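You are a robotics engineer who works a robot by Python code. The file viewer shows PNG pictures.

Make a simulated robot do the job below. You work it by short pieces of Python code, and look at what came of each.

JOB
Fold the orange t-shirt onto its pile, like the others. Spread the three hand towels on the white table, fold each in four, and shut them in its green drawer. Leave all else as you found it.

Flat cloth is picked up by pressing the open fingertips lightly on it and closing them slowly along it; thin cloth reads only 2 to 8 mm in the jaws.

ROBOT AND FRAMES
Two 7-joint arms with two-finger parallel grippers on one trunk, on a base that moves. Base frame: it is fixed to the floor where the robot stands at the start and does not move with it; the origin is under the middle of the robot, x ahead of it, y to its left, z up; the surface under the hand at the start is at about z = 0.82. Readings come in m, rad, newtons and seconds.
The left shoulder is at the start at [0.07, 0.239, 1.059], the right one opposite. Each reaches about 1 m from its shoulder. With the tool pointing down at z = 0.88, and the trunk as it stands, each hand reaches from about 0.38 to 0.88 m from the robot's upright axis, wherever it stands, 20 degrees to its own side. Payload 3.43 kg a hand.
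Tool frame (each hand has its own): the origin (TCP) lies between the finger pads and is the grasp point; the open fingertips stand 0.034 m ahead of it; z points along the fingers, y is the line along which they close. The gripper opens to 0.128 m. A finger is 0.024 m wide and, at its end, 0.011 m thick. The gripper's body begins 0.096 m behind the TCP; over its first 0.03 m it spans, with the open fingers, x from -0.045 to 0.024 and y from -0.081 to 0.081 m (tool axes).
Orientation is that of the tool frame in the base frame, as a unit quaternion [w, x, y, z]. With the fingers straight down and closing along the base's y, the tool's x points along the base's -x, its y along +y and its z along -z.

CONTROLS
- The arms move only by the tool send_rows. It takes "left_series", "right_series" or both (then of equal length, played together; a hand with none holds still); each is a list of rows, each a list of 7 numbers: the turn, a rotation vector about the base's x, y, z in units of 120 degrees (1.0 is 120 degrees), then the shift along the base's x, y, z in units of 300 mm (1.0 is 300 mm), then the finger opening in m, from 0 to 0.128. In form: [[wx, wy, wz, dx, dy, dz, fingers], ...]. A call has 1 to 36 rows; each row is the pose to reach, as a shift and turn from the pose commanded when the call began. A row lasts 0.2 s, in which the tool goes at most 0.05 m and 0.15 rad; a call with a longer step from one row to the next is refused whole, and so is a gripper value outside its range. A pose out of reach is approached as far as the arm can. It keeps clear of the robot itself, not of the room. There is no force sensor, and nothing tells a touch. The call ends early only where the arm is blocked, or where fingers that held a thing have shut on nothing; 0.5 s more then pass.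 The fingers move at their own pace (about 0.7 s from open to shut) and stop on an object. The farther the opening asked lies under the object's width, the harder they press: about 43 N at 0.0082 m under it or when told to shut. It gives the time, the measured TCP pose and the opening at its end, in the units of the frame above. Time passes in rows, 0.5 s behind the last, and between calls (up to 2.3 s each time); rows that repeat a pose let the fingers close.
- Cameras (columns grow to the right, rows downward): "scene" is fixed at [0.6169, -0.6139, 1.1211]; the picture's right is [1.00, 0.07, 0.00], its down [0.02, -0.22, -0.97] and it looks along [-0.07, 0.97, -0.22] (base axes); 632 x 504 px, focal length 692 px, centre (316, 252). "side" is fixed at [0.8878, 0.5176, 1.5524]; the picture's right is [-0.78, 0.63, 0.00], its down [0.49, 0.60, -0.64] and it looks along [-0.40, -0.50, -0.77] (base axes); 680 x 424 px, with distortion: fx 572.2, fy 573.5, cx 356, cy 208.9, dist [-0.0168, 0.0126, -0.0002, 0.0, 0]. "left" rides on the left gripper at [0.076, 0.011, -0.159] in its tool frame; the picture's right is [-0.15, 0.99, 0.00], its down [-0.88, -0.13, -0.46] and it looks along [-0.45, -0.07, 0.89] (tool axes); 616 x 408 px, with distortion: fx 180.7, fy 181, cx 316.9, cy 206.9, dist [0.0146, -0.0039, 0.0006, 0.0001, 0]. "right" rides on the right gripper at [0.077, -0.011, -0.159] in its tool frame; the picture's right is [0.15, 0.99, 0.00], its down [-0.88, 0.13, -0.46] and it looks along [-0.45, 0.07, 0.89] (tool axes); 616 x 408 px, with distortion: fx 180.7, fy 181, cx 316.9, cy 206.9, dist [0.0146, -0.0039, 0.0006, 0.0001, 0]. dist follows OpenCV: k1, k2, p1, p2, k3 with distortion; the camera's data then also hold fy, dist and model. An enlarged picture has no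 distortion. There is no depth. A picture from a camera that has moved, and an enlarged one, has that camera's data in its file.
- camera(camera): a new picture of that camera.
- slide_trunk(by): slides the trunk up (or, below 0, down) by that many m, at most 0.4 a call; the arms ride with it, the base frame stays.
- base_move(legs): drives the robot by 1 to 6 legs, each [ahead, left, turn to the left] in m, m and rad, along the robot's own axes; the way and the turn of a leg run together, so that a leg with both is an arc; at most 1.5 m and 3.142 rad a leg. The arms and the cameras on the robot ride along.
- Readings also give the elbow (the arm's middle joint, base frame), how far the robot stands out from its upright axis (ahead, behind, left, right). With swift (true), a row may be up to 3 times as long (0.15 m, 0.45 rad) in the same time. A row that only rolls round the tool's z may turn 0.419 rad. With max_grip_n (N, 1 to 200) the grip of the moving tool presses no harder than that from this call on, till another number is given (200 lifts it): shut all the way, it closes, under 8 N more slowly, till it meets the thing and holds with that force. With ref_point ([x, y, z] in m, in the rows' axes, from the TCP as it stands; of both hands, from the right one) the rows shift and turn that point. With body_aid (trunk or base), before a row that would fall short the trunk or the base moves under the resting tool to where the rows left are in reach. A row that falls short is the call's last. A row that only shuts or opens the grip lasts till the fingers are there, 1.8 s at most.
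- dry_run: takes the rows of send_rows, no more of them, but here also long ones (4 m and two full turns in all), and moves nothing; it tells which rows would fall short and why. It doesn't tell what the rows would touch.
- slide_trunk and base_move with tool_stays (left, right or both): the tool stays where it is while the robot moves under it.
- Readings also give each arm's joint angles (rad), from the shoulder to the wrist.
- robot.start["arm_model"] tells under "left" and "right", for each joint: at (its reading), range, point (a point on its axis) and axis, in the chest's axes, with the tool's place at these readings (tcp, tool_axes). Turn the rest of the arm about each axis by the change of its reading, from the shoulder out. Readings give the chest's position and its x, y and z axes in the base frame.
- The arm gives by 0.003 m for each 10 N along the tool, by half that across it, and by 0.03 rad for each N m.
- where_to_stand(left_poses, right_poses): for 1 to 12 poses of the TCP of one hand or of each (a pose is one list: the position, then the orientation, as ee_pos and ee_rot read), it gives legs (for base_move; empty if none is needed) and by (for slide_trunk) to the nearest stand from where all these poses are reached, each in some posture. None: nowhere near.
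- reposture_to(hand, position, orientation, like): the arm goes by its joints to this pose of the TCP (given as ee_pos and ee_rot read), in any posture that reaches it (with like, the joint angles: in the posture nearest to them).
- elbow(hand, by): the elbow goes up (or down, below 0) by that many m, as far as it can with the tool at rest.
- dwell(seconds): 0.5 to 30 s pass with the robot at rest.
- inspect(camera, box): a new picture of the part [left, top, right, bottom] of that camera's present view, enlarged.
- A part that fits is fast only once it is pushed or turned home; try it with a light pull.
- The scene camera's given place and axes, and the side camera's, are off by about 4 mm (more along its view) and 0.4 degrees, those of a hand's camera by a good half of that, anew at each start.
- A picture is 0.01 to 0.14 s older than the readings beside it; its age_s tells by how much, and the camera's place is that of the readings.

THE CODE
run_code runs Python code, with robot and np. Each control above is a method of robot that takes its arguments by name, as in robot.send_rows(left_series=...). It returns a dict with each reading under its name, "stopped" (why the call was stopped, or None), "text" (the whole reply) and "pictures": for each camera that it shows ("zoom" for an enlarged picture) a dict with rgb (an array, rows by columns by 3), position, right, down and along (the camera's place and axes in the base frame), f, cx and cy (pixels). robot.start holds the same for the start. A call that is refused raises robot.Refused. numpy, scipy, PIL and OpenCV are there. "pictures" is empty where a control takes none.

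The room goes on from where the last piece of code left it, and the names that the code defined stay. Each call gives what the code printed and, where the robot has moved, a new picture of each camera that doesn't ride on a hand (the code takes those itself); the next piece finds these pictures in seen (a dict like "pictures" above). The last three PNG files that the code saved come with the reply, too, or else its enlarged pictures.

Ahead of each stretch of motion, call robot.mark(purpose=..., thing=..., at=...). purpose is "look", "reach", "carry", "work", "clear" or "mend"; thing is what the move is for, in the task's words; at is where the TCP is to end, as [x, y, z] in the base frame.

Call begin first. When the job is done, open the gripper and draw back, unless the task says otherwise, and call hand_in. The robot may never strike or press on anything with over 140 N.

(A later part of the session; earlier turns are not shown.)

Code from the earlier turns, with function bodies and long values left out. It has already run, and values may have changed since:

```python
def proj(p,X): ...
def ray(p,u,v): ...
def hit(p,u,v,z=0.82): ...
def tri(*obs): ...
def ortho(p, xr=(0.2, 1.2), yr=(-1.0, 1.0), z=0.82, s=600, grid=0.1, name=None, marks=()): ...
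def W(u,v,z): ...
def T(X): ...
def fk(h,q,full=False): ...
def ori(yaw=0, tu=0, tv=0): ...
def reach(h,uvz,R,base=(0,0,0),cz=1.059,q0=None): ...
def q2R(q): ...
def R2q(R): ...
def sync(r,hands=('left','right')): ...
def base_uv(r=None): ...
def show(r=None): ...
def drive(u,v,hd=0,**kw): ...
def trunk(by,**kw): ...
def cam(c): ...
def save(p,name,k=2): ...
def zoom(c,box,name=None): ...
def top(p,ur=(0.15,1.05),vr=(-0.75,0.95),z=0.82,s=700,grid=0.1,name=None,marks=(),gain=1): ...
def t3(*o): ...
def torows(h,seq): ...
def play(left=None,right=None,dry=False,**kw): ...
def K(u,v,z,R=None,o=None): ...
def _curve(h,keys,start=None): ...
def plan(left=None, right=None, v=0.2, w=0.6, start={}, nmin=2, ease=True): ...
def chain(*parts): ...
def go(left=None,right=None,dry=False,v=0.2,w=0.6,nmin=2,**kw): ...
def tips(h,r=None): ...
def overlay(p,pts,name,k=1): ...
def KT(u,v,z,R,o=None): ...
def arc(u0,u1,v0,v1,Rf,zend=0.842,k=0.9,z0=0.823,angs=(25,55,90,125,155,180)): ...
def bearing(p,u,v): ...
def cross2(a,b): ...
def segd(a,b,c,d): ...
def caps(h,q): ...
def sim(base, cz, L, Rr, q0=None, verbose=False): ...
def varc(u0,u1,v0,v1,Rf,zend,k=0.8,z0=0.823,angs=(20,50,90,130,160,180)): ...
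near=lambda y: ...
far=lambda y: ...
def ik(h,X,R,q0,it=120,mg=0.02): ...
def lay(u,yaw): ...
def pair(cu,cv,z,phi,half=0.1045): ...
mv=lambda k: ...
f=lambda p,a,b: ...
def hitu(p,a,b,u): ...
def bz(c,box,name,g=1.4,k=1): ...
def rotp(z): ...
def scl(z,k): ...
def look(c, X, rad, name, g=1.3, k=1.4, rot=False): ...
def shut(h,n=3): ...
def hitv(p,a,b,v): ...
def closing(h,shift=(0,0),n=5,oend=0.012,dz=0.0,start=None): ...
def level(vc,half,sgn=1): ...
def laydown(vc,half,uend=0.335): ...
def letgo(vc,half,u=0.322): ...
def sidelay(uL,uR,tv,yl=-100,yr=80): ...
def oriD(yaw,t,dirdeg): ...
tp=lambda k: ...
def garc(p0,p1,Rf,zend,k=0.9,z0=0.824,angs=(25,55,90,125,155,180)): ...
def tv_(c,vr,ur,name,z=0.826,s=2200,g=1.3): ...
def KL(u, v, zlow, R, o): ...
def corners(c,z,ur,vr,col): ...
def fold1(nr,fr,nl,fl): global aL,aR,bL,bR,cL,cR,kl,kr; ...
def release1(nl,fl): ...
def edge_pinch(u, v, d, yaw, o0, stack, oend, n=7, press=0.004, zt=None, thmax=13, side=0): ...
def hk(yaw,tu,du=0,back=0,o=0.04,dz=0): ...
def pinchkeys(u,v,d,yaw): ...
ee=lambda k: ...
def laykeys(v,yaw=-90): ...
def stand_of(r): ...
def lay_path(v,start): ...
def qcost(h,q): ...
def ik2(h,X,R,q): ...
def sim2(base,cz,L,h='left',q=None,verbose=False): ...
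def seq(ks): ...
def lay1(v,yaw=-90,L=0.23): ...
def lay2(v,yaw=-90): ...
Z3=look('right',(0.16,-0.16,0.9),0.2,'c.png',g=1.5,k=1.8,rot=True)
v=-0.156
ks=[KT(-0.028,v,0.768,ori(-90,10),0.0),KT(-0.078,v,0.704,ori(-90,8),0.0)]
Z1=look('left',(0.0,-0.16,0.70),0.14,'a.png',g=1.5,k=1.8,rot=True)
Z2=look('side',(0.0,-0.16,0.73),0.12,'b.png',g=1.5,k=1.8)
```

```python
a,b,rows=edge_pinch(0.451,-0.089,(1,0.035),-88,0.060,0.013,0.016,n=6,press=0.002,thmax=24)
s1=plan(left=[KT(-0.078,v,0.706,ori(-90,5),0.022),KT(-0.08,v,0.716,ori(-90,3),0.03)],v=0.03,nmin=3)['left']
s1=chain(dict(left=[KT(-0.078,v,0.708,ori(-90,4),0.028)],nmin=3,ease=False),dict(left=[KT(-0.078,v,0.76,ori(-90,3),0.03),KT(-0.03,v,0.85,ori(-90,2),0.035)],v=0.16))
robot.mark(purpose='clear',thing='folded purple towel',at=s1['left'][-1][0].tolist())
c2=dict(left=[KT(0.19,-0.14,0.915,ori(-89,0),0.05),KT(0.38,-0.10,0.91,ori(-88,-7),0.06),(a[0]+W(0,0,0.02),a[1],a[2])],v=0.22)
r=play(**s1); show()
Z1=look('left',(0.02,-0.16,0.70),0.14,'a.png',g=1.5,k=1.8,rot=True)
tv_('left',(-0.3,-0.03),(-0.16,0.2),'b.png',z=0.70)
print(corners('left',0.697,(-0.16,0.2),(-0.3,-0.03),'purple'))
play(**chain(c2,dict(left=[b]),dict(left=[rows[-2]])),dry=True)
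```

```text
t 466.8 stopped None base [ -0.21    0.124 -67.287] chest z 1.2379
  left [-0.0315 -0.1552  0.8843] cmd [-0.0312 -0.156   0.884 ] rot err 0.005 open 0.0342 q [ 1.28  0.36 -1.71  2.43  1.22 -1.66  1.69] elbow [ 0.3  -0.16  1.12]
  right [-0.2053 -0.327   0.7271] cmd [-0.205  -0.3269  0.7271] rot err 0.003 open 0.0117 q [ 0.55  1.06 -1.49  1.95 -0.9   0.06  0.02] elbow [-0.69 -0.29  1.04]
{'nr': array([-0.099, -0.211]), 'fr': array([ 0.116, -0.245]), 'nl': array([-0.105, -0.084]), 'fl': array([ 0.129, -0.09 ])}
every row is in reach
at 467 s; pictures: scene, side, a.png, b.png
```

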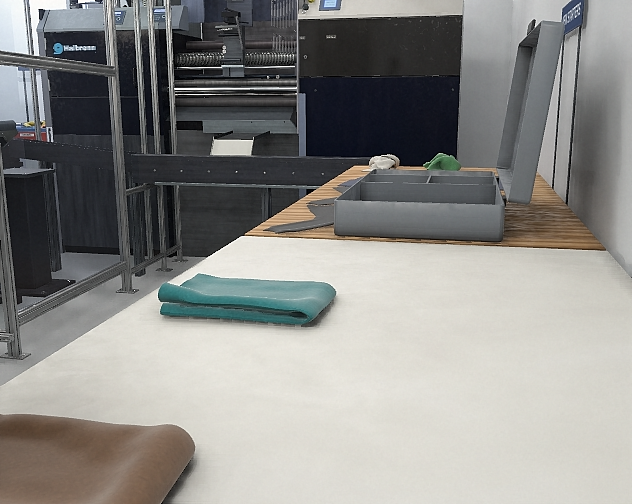

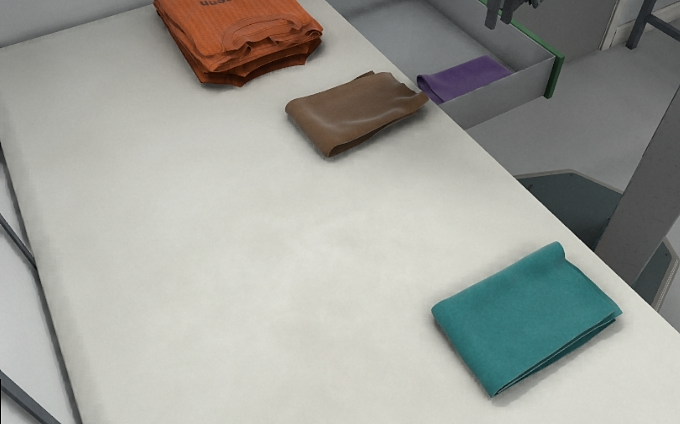

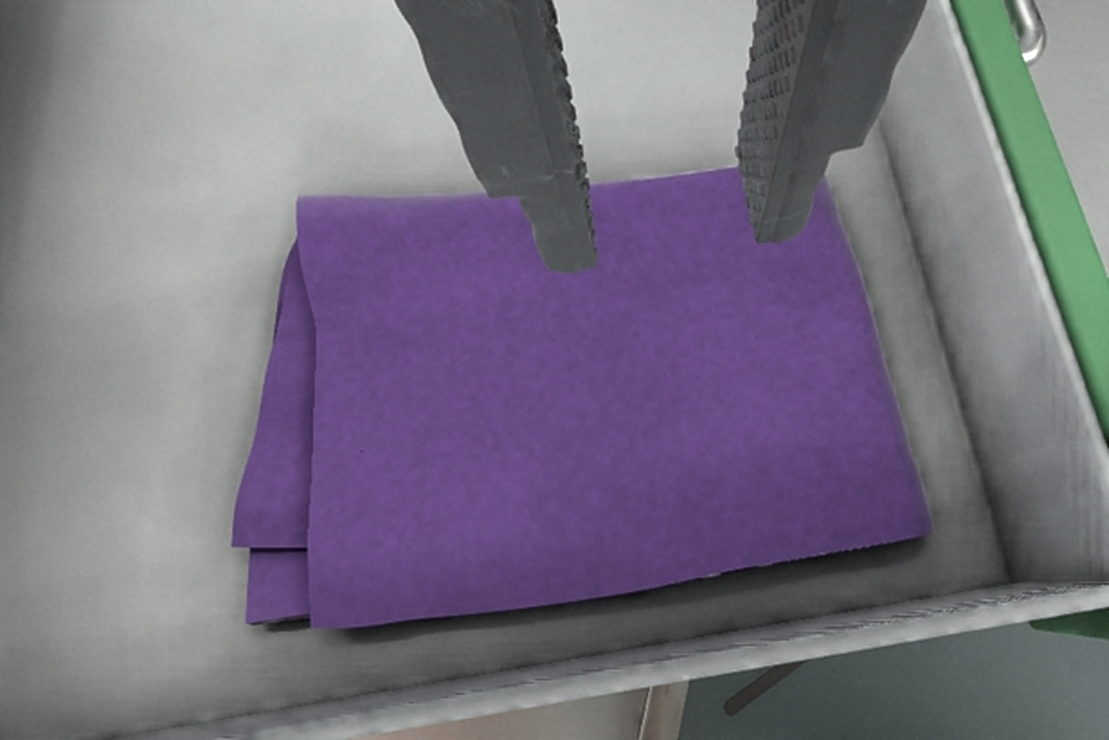

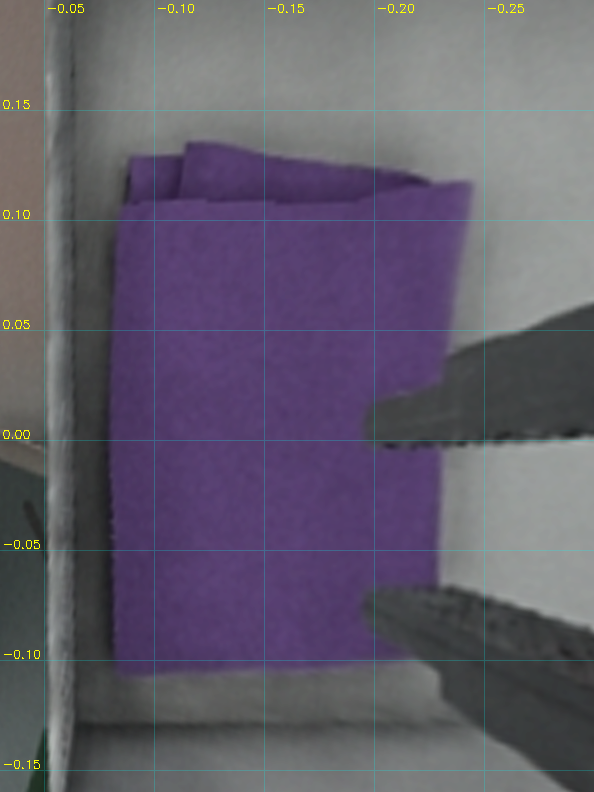

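```python
a,b,rows=edge_pinch(0.446,-0.089,(1,0.035),-88,0.062,0.016,0.018,n=6,press=0.0015,thmax=32)
c2=dict(left=[KT(0.19,-0.14,0.915,ori(-89,0),0.05),KT(0.38,-0.10,0.905,ori(-88,-8),0.062),(a[0]+W(0,0,0.012),a[1],a[2])],v=0.22)
s=chain(c2,dict(left=[b],v=0.1)); s['left']+=rows[:-1]
d=play(**s,dry=True)
if 'every row' in d['text']:
    robot.mark(purpose='reach',thing='folded brown towel',at=rows[-2][0].tolist())
    r=play(**s); show()
    Zp=look('scene',(0.46,-0.089,0.85),0.06,'b.png',g=1.1,k=1.8)
    look('left',(0.44,-0.089,0.84),0.09,'a.png',g=1.5,k=1.8,rot=True); look('side',(0.44,-0.089,0.84),0.08,'c.png',g=1.3,k=1.8)
```

```text
every row is in reach
t 472.7 stopped None base [ -0.21    0.124 -67.287] chest z 1.2387
  left [ 0.472  -0.0876  0.8598] cmd [ 0.4716 -0.0881  0.8595] rot err 0.005 open 0.0101 q [ 1.23  1.34 -1.63  1.39  2.1  -1.39 -0.46] elbow [0.46 0.2  1.19]
  right [-0.2053 -0.3269  0.7272] cmd [-0.205  -0.3269  0.7271] rot err 0.003 open 0.0117 q [ 0.54  1.06 -1.49  1.95 -0.9   0.06  0.02] elbow [-0.69 -0.28  1.04]
at 473 s; pictures: scene, side, b.png, a.png, c.png
```

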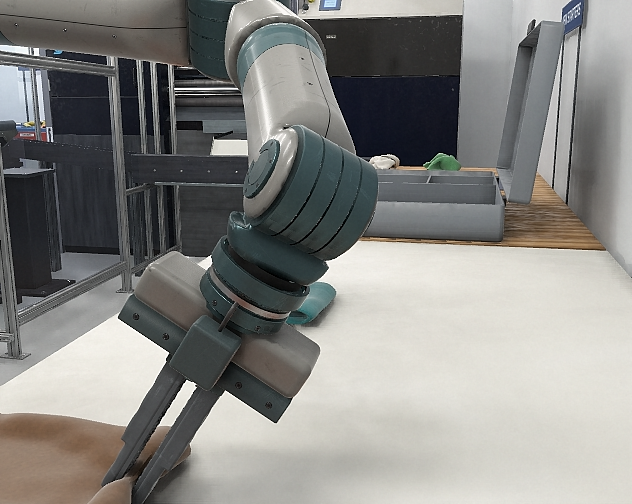

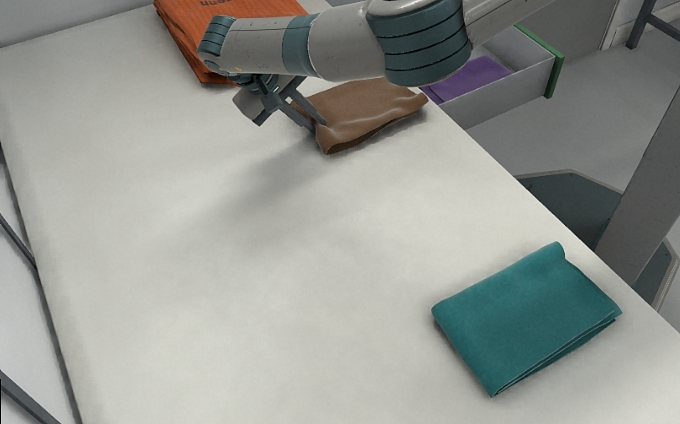

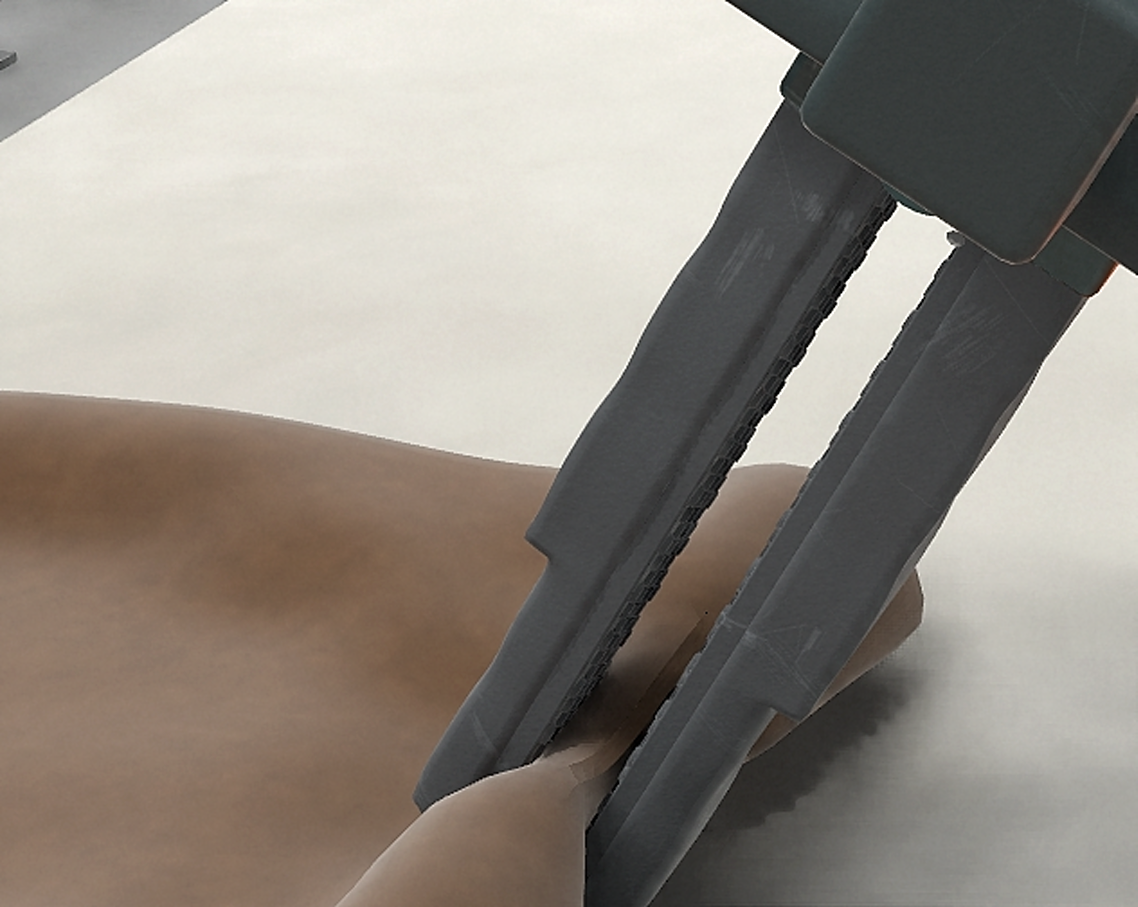

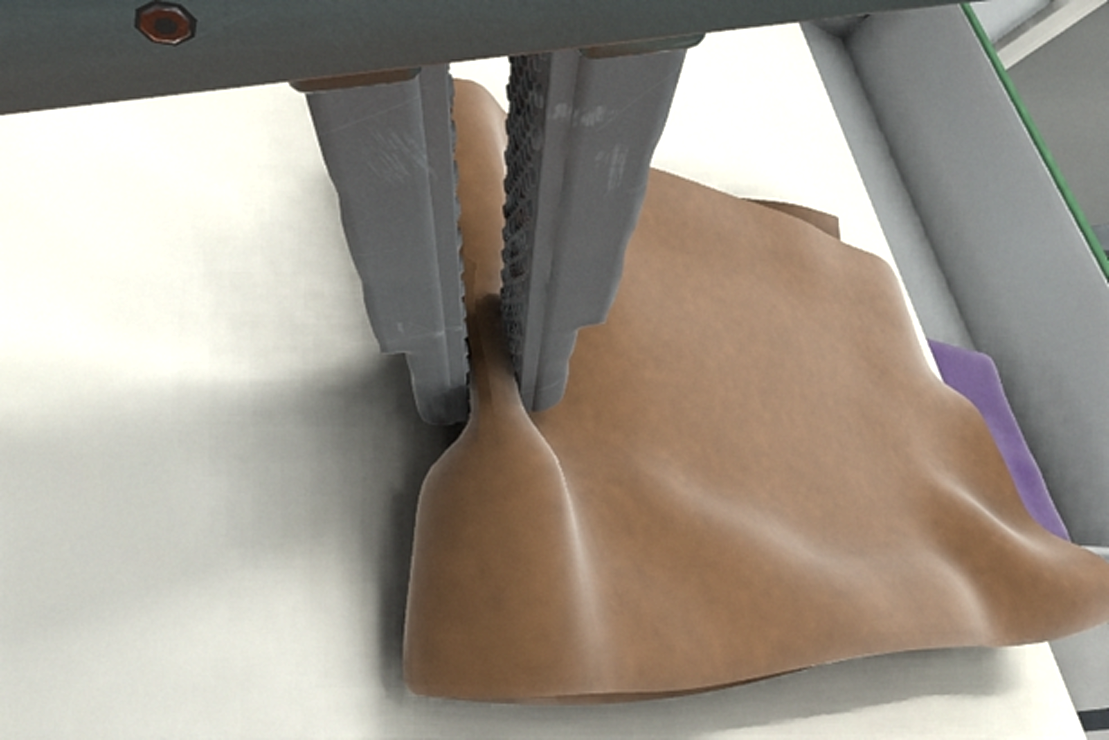

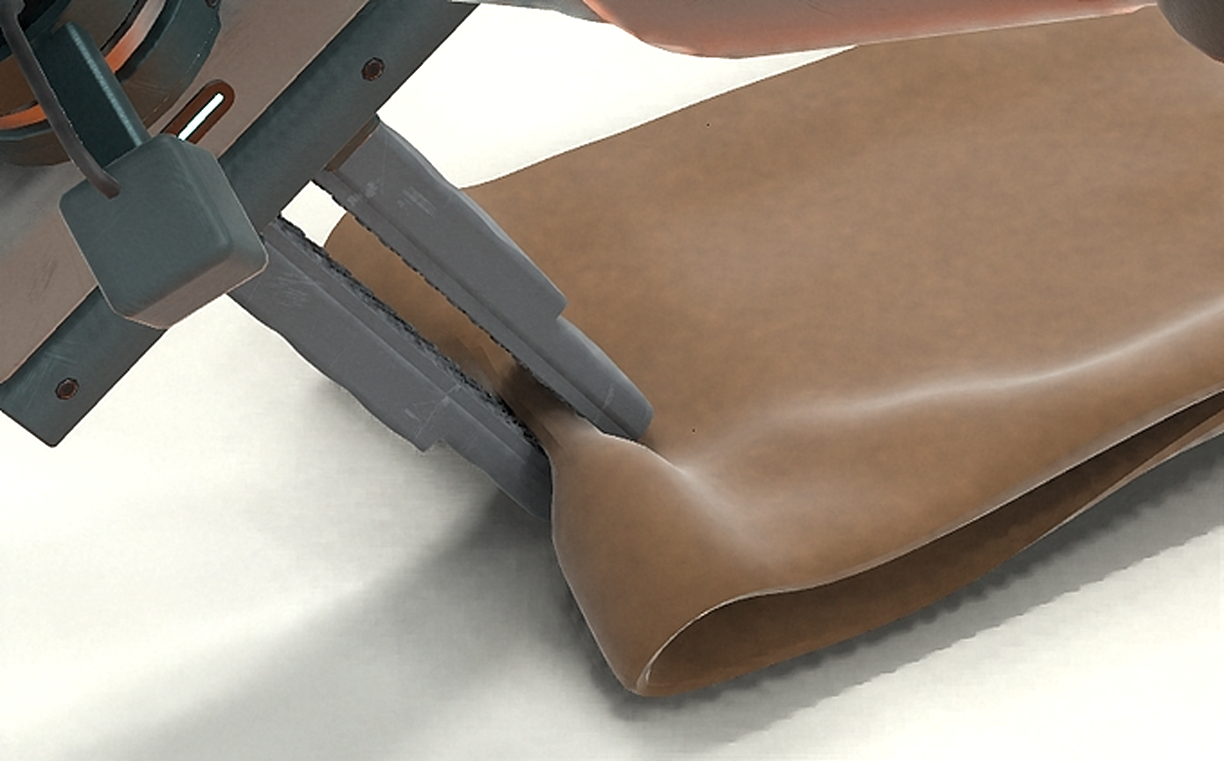

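```python
v=-0.325; Y=-269
ks=[KT(0.44,-0.089,0.875,ori(-88,-26),0.0),KT(0.39,-0.09,0.975,ori(-88,-12),0.0),KT(0.35,-0.10,1.06,ori(-92,-3),0.0)]
ks2=[KT(0.315,-0.13,1.105,ori(-125,2),0.0),KT(0.245,-0.19,1.115,ori(-175,3),0.0),KT(0.18,-0.27,1.11,ori(-225,3),0.0),KT(0.145,v+0.005,1.08,ori(-260,3),0.0),KT(0.14,v,1.04,ori(Y,4),0.0)]
def layA(v,Y,dz=0): return [KT(0.14,v,1.01+dz,ori(Y,4),0.0),KT(0.15,v,0.97+dz,ori(Y,5),0.0),KT(0.172,v,0.94+dz,ori(Y,7),0.0),KT(0.158,v,0.915+dz,ori(Y,8),0.0),KT(0.10,v,0.882+dz,ori(Y,10),0.0),KT(0.035,v,0.83+dz/2,ori(Y,10),0.0)]
def layB(v,Y): return [KT(-0.028,v,0.768,ori(Y,10),0.0),KT(-0.078,v,0.704,ori(Y,8),0.0)]
s=plan(left=ks+ks2,v=0.18,w=0.72); print(len(s['left']))
d=play(**chain(dict(left=ks+ks2,v=0.18,w=0.72),dict(left=layA(v,Y)+layB(v,Y))),dry=True)
```

```text
30
left hand would fall short: row 25, 26, 27, 28, 29, 30, 31, 32, 33, 34, 35, 36 (row 25: joint 3, 7 at its end (1 is at the shoulder); short by 0.004 m and 0.977 rad; another posture of the arm reaches the last pose; with body_aid the robot looks for a place from which the rows are in reach)
at 473 s; pictures: scene, side
```

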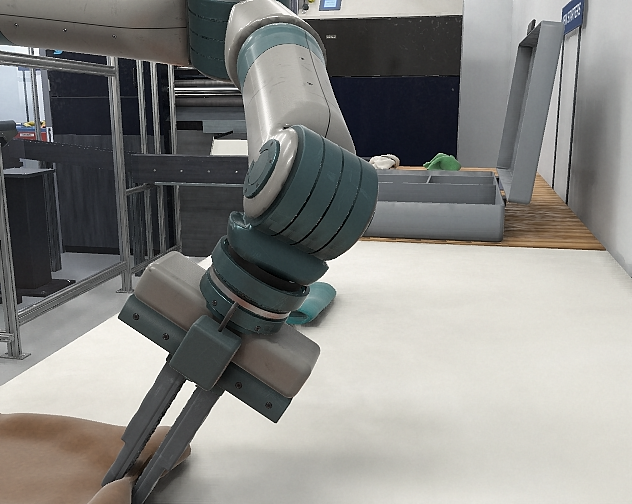

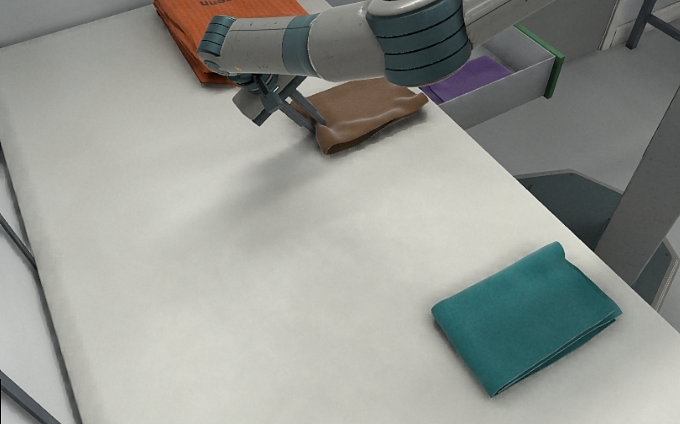

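```python
_torows=torows
def torows(h,s):
    rows=_torows(h,s); prev=np.zeros(3); k=np.radians(120); out=[]
    for r_ in rows:
        r_=list(r_); w=np.array(r_[:3])*k; n=np.linalg.norm(w)
        if n>1e-6:
            w2=w*(1-2*np.pi/n)
            if np.linalg.norm(w2-prev)<np.linalg.norm(w-prev): w=w2
        prev=w; r_[:3]=[float(x) for x in w/k]; out.append(r_)
    return out
d=play(**chain(dict(left=ks+ks2,v=0.18,w=0.72),dict(left=layA(v,Y)+layB(v,Y))),dry=True)
print(sim2(base_uv(),1.238,s['left'][::2],verbose=True))
```

```text
every row is in reach
[ 0.47 -0.09  0.88] e 0.000 ch 0.460 [ 1.11  1.35 -1.43  1.45  2.02 -1.43 -0.38]
[ 0.44 -0.09  0.94] e 0.000 ch 0.464 [ 1.39  1.44 -1.58  1.73  1.89 -1.44 -0.12]
[ 0.4  -0.09  1.  ] e 0.000 ch 0.422 [ 1.67  1.47 -1.7   1.97  1.79 -1.52  0.13]
[ 0.36 -0.1   1.07] e 0.000 ch 0.376 [ 1.95  1.42 -1.8   2.12  1.8  -1.64  0.29]
[ 0.34 -0.11  1.11] e 0.000 ch 0.345 [ 2.17  1.33 -1.94  2.17  1.84 -1.67  0.24]
[ 0.32 -0.12  1.13] e 0.000 ch 0.328 [ 2.34  1.24 -2.09  2.18  1.88 -1.63  0.01]
[ 0.3  -0.14  1.14] e 0.000 ch 0.314 [ 2.32  1.16 -2.06  2.19  1.89 -1.6  -0.2 ]
[ 0.28 -0.16  1.15] e 0.000 ch 0.306 [ 2.29  1.09 -2.03  2.19  1.91 -1.58 -0.43]
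[ 0.25 -0.18  1.15] e 0.000 ch 0.303 [ 2.25  1.01 -2.    2.18  1.92 -1.55 -0.65]
[ 0.23 -0.2   1.15] e 0.000 ch 0.306 [ 2.21  0.93 -1.96  2.15  1.92 -1.53 -0.88]
[ 0.21 -0.23  1.15] e 0.000 ch 0.317 [ 2.21  0.84 -1.97  2.11  1.94 -1.48 -1.14]
[ 0.19 -0.26  1.15] e 0.000 ch 0.331 [ 2.11  0.77 -1.88  2.06  1.92 -1.51 -1.38]
[ 0.17 -0.28  1.14] e 0.000 ch 0.335 [ 2.11  0.69 -1.9   2.    1.92 -1.47 -1.66]
[ 0.15 -0.31  1.13] e 0.000 ch 0.341 [ 2.01  0.63 -1.81  1.94  1.88 -1.51 -1.92]
[ 0.14 -0.32  1.1 ] e 0.000 ch 0.341 [ 1.97  0.58 -1.87  1.93  1.83 -1.45 -2.17]
err 0.000 chest 0.303@[ 0.25 -0.18  1.15] margin 0.32 j4@[ 0.3  -0.14  1.14] q4lo 1.45
at 473 s; pictures: scene, side
```

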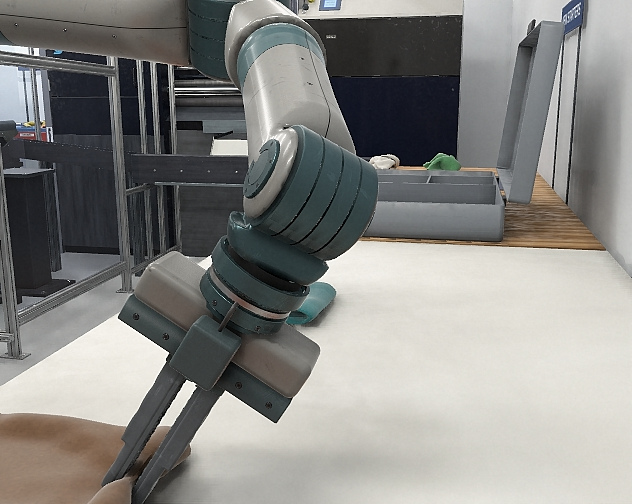

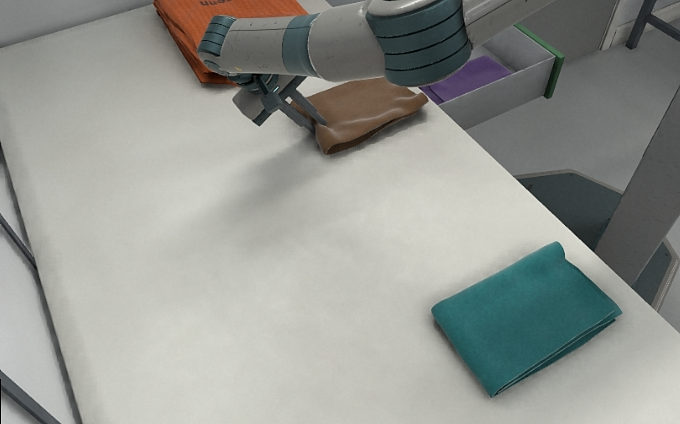

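```python
robot.mark(purpose='carry',thing='folded brown towel',at=layB(v,Y)[-1][0].tolist())
r=go(left=ks+ks2,v=0.18,w=0.72); show()
Z1=look('left',(0.15,v,0.85),0.2,'a.png',g=1.4,k=1.8,rot=True)
Z2=look('side',(0.15,v,0.82),0.16,'b.png',g=1.5,k=1.8)
Z3=look('right',(0.15,v,0.92),0.16,'c.png',g=1.5,k=1.8,rot=True)
```

```text
t 479.3 stopped None base [ -0.21    0.124 -67.287] chest z 1.2381
  left [ 0.1378 -0.3244  1.074 ] cmd [ 0.1376 -0.325   1.0739] rot err 0.005 open 0.0082 q [ 1.68  0.6  -1.5   1.95  1.66 -1.71 -2.17] elbow [ 0.38 -0.1   1.28]
  right [-0.2053 -0.3269  0.7272] cmd [-0.205  -0.3269  0.7271] rot err 0.003 open 0.0117 q [ 0.55  1.06 -1.49  1.95 -0.9   0.05  0.02] elbow [-0.69 -0.29  1.04]
at 480 s; pictures: scene, side, a.png, b.png, c.png
```

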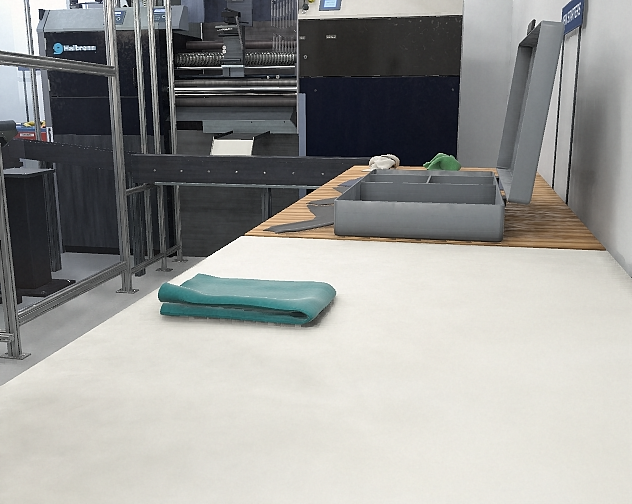

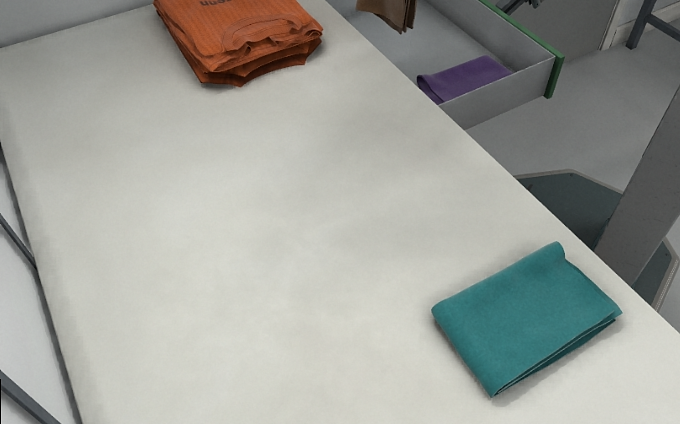

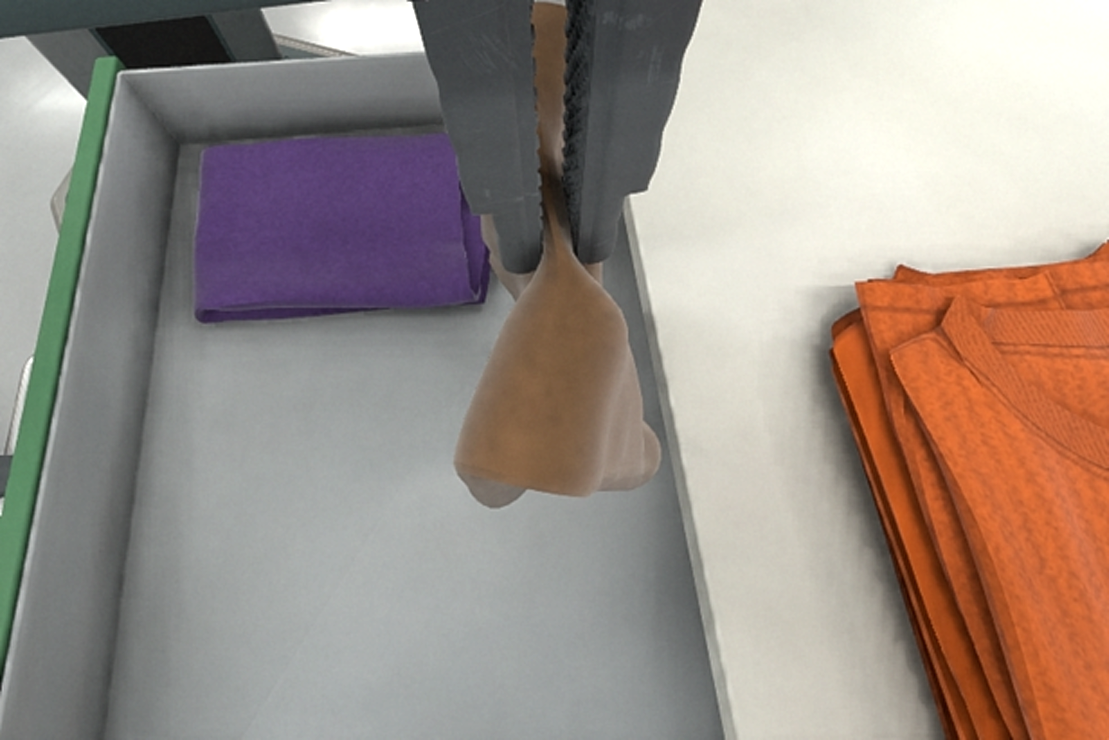

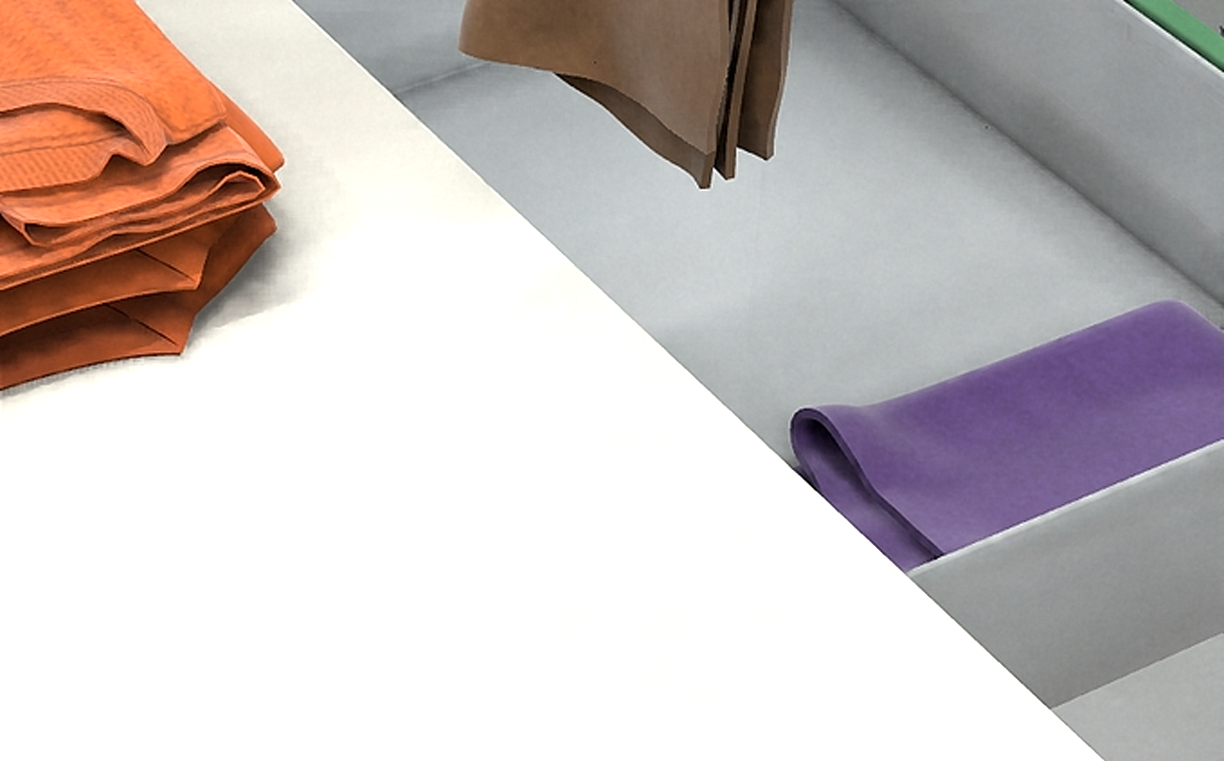

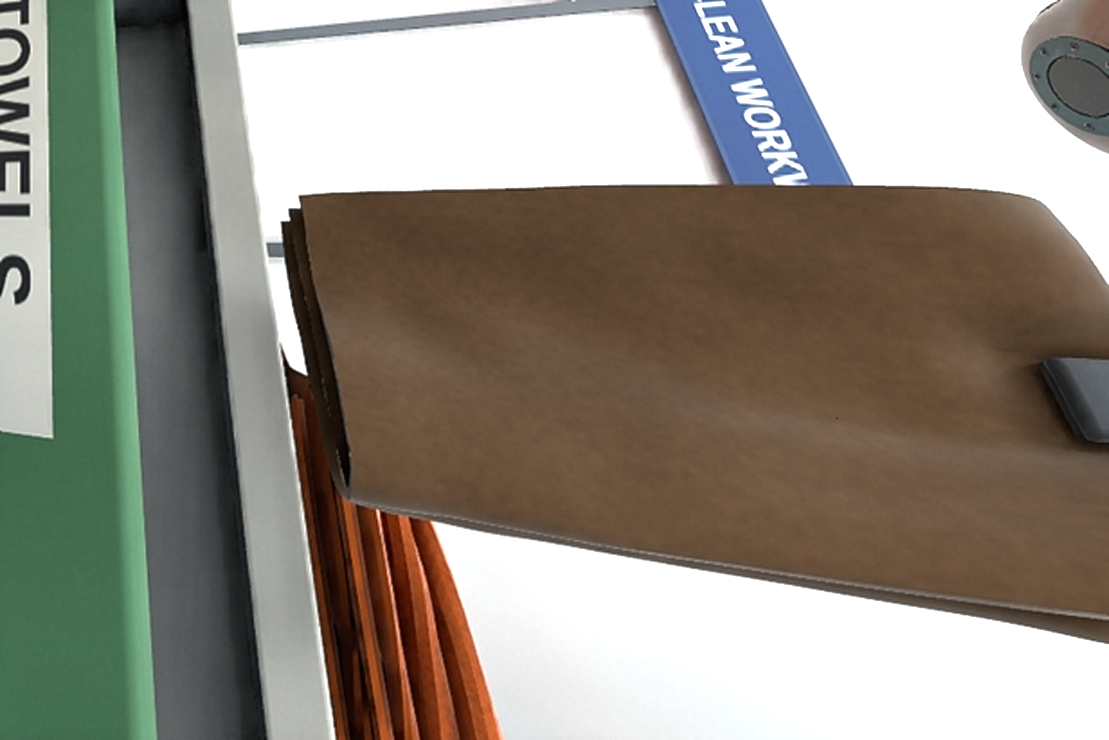

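```python
print('left corner',t3((Z2,769,158),(Z3,301,196)), t3((Z2,706,188),(Z3,282,222)))
print('cone',t3((Z2,459,46),(Z1,660,452)))
print('right corner',hitu(Z3,348,498,0.12))
print('purple right edge',T(hit(Z1,200,321,0.688)),T(hit(Z1,485,303,0.688)))
```

```text
left corner (array([ 0.1242, -0.2545,  0.8393]), [0.0029, 0.0029]) (array([ 0.1502, -0.2606,  0.8305]), [0.0026, 0.0026])
cone (array([ 0.1999, -0.3728,  0.8498]), [0.0014, 0.0014])
right corner [ 0.12   -0.3899  0.8396]
purple right edge [-0.1    -0.2263  0.688 ] [ 0.1182 -0.2355  0.688 ]
at 480 s; pictures: none, as the robot has not moved
```

```python
v=-0.327
r=go(left=layA(v,Y,-0.02)+[KT(-0.028,v,0.765,ori(Y,11),0.0),KT(-0.074,v,0.70,ori(Y,11),0.0)],v=0.125); show()
Z1=look('left',(0.0,v,0.70),0.14,'a.png',g=1.5,k=1.8,rot=True)
Z2=look('side',(0.0,v,0.72),0.14,'b.png',g=1.5,k=1.8)
```

```text
t 484.9 stopped None base [ -0.21    0.124 -67.287] chest z 1.2378
  left [-0.0817 -0.3274  0.735 ] cmd [-0.0805 -0.327   0.7334] rot err 0.005 open 0.0082 q [ 1.17  0.05 -1.85  1.64  1.08 -1.51 -1.8 ] elbow [ 0.18 -0.21  1.06]
  right [-0.2054 -0.3269  0.7272] cmd [-0.205  -0.3269  0.7271] rot err 0.004 open 0.0117 q [ 0.55  1.06 -1.5   1.95 -0.9   0.05  0.02] elbow [-0.69 -0.29  1.04]
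at 487 s; pictures: scene, side, a.png, b.png
```

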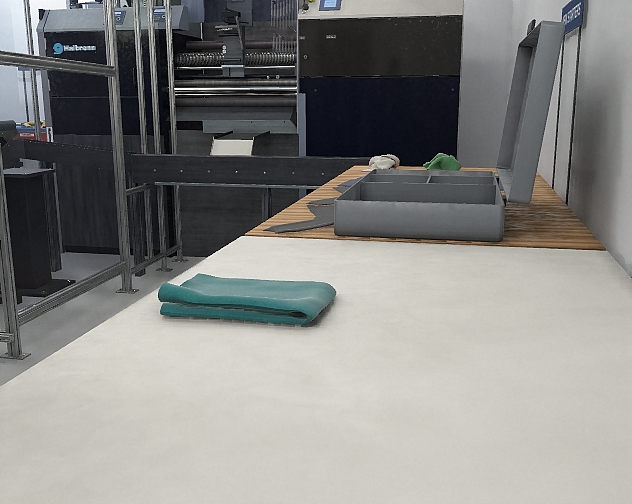

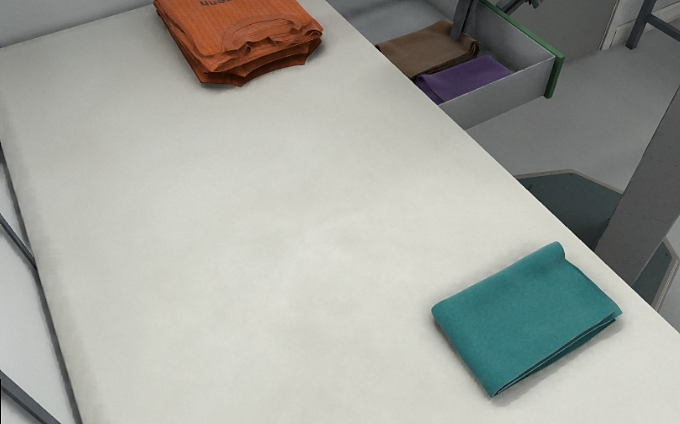

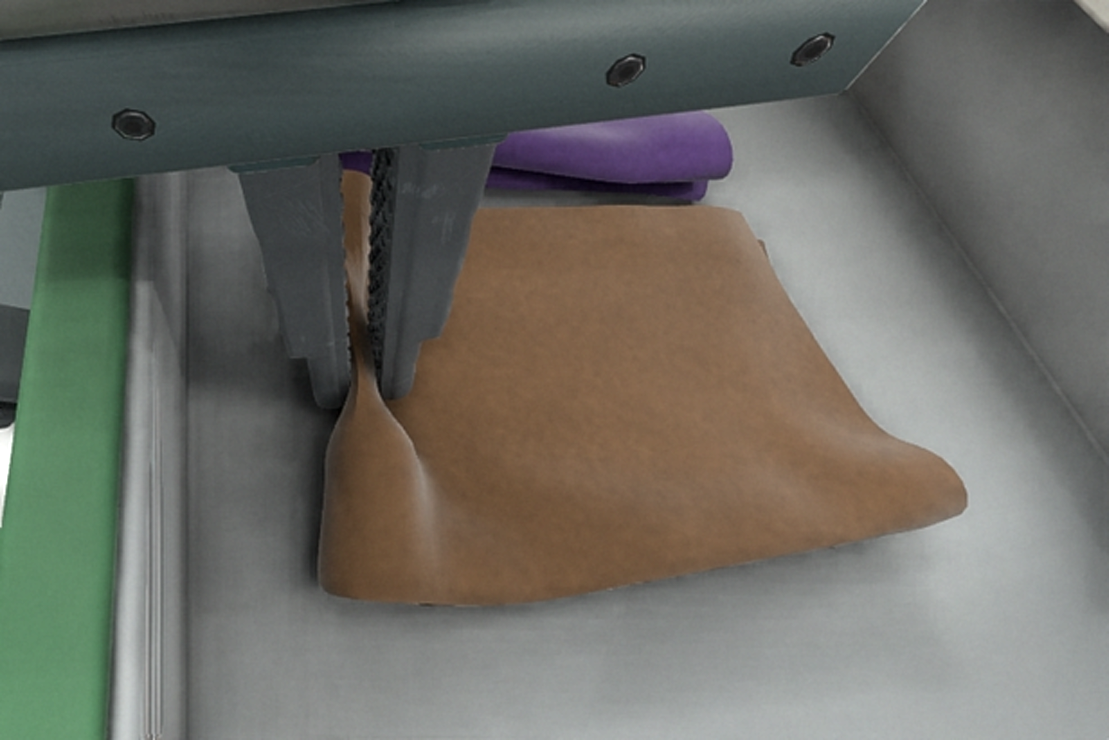

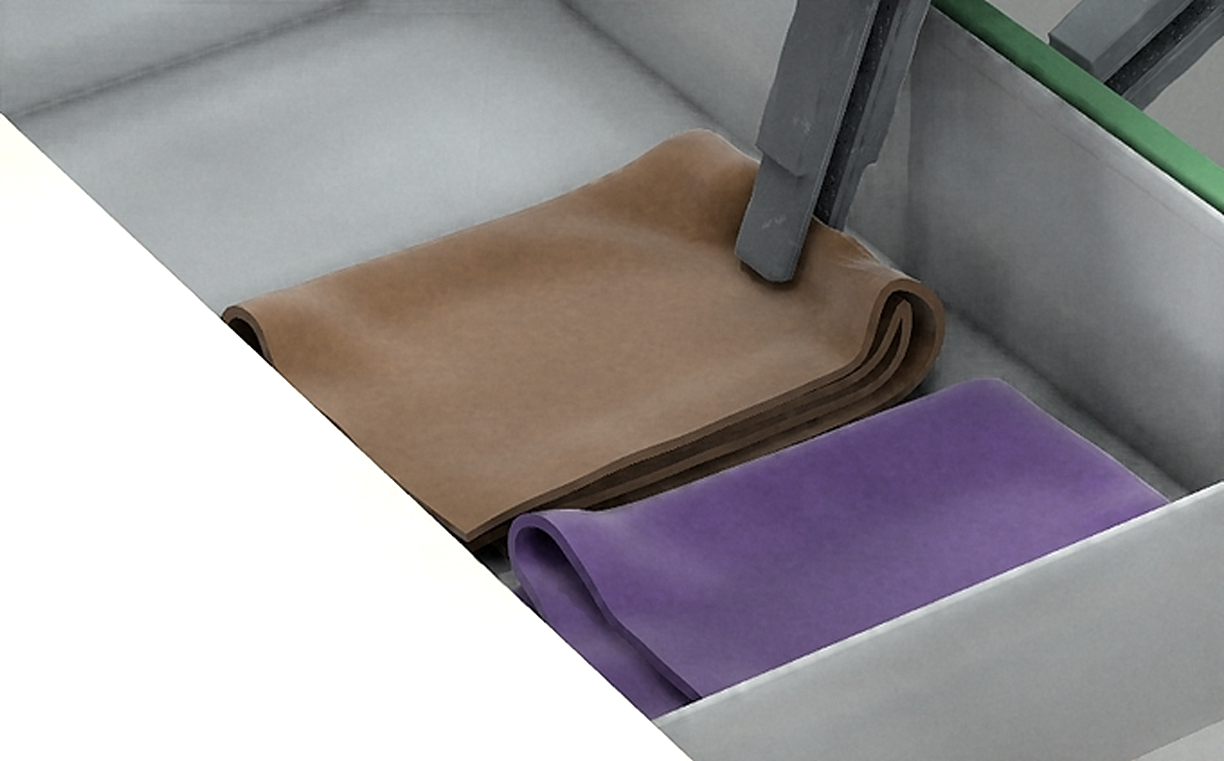

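```python
s1=chain(dict(left=[KT(-0.079,v,0.705,ori(Y,4),0.03)],nmin=3,ease=False),dict(left=[KT(-0.08,v,0.76,ori(Y,3),0.03),KT(-0.03,v,0.85,ori(Y+5,2),0.035)],v=0.16))
a,b,rows=edge_pinch(0.468,0.412,(1,-0.064),-93.5,0.062,0.016,0.018,n=6,press=0.0015,thmax=32)
c2=dict(left=[KT(0.15,-0.24,0.92,ori(-230,0),0.04),KT(0.33,-0.1,0.94,ori(-187,-2),0.05),KT(0.47,0.1,0.94,ori(-143,-6),0.055),KT(0.50,0.3,0.915,ori(-107,-10),0.062),(a[0]+W(0,0,0.02),a[1],a[2])],v=0.23,w=0.72)
robot.mark(purpose='clear',thing='folded brown towel',at=s1['left'][-1][0].tolist())
r=play(**s1); show()
Z1=look('left',(0.02,v,0.70),0.14,'a.png',g=1.5,k=1.8,rot=True)
tv_('left',(-0.62,-0.03),(-0.16,0.2),'b.png',z=0.70,s=1800)
print(corners('left',0.697,(-0.16,0.2),(-0.45,-0.2),'brown'))
s=chain(c2,dict(left=[b],v=0.1)); s['left']+=rows[:-1]
d=play(**s,dry=True)
```

```text
t 490.3 stopped None base [ -0.21    0.124 -67.287] chest z 1.2377
  left [-0.0316 -0.3266  0.8843] cmd [-0.0312 -0.327   0.884 ] rot err 0.006 open 0.0358 q [ 1.35  0.27 -1.63  1.92  1.31 -1.56 -1.77] elbow [ 0.27 -0.19  1.14]
  right [-0.2055 -0.3269  0.7272] cmd [-0.205  -0.3269  0.7271] rot err 0.003 open 0.0117 q [ 0.55  1.06 -1.5   1.95 -0.9   0.06  0.02] elbow [-0.69 -0.29  1.04]
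{'nr': array([-0.094, -0.399]), 'fr': array([ 0.14 , -0.394]), 'nl': array([-0.105, -0.256]), 'fl': array([ 0.121, -0.254])}
every row is in reach
at 490 s; pictures: scene, side, a.png, b.png
```

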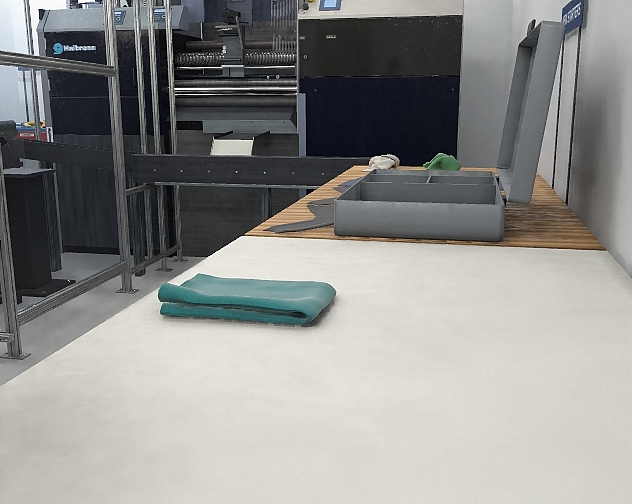

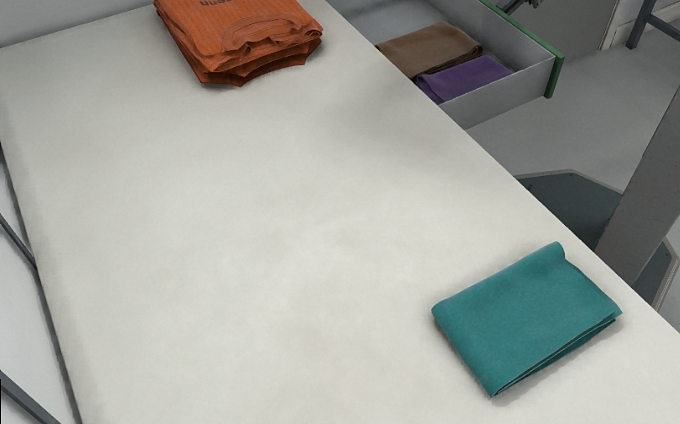

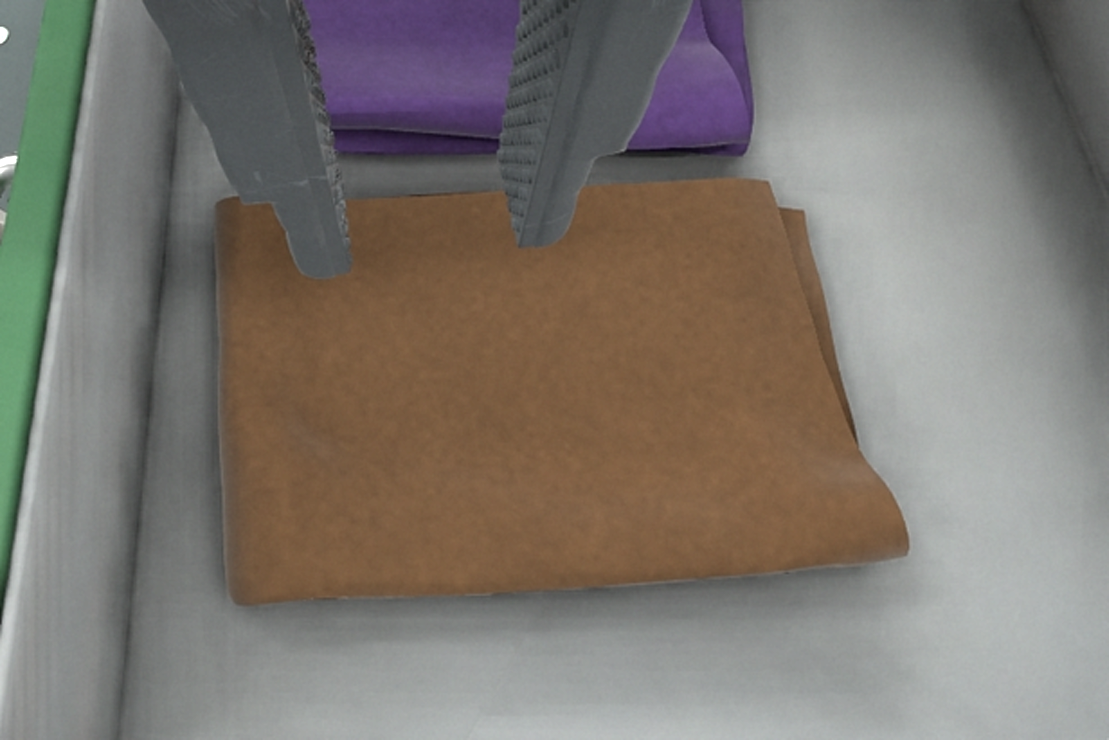

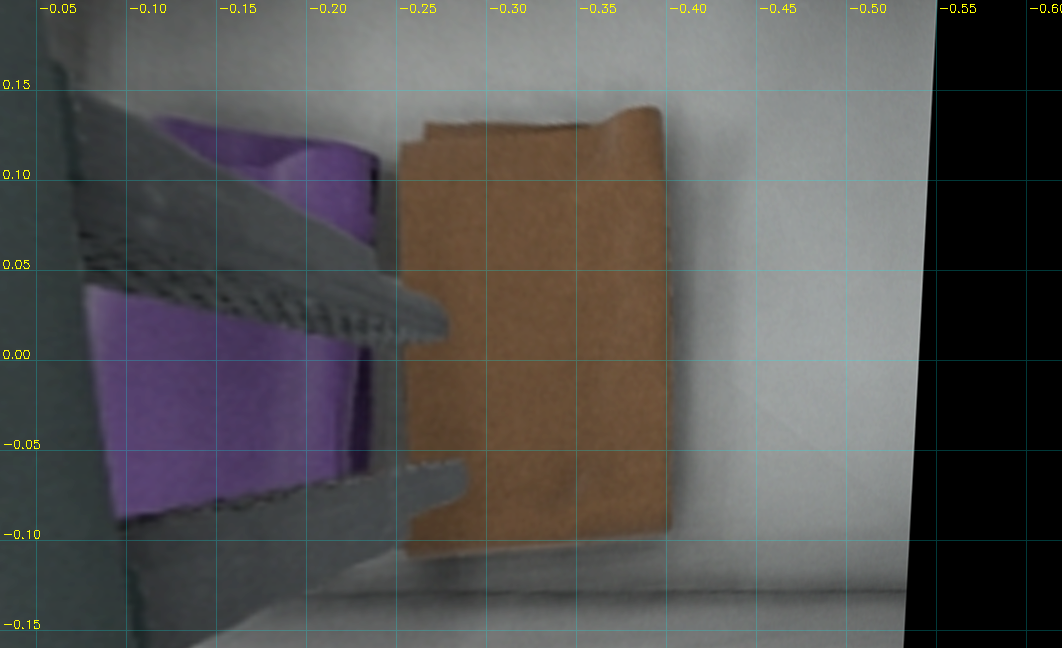

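```python
robot.mark(purpose='reach',thing='folded teal towel',at=rows[-2][0].tolist())
r=go(**c2); show()
tv_('left',(0.28,0.56),(0.22,0.58),'a.png',z=0.836)
print(corners('left',0.836,(0.2,0.6),(0.28,0.56),'teal'))
Zp=look('scene',(0.48,0.41,0.85),0.08,'b.png',g=1.1,k=1.8)
```

```text
t 496.2 stopped None base [ -0.21    0.124 -67.287] chest z 1.2389
  left [0.5056 0.4103 0.9069] cmd [0.5056 0.4096 0.9069] rot err 0.004 open 0.061 q [ 1.38  2.25 -1.86  1.58  1.78 -1.34 -1.2 ] elbow [0.27 0.52 1.27]
  right [-0.2055 -0.3269  0.7273] cmd [-0.205  -0.3269  0.7271] rot err 0.003 open 0.0117 q [ 0.54  1.06 -1.49  1.94 -0.9   0.06  0.02] elbow [-0.69 -0.29  1.04]
{'nr': array([0.247, 0.34 ]), 'fr': array([0.501, 0.337]), 'nl': array([0.274, 0.483]), 'fl': array([0.511, 0.48 ])}
at 496 s; pictures: scene, side, a.png, b.png
```

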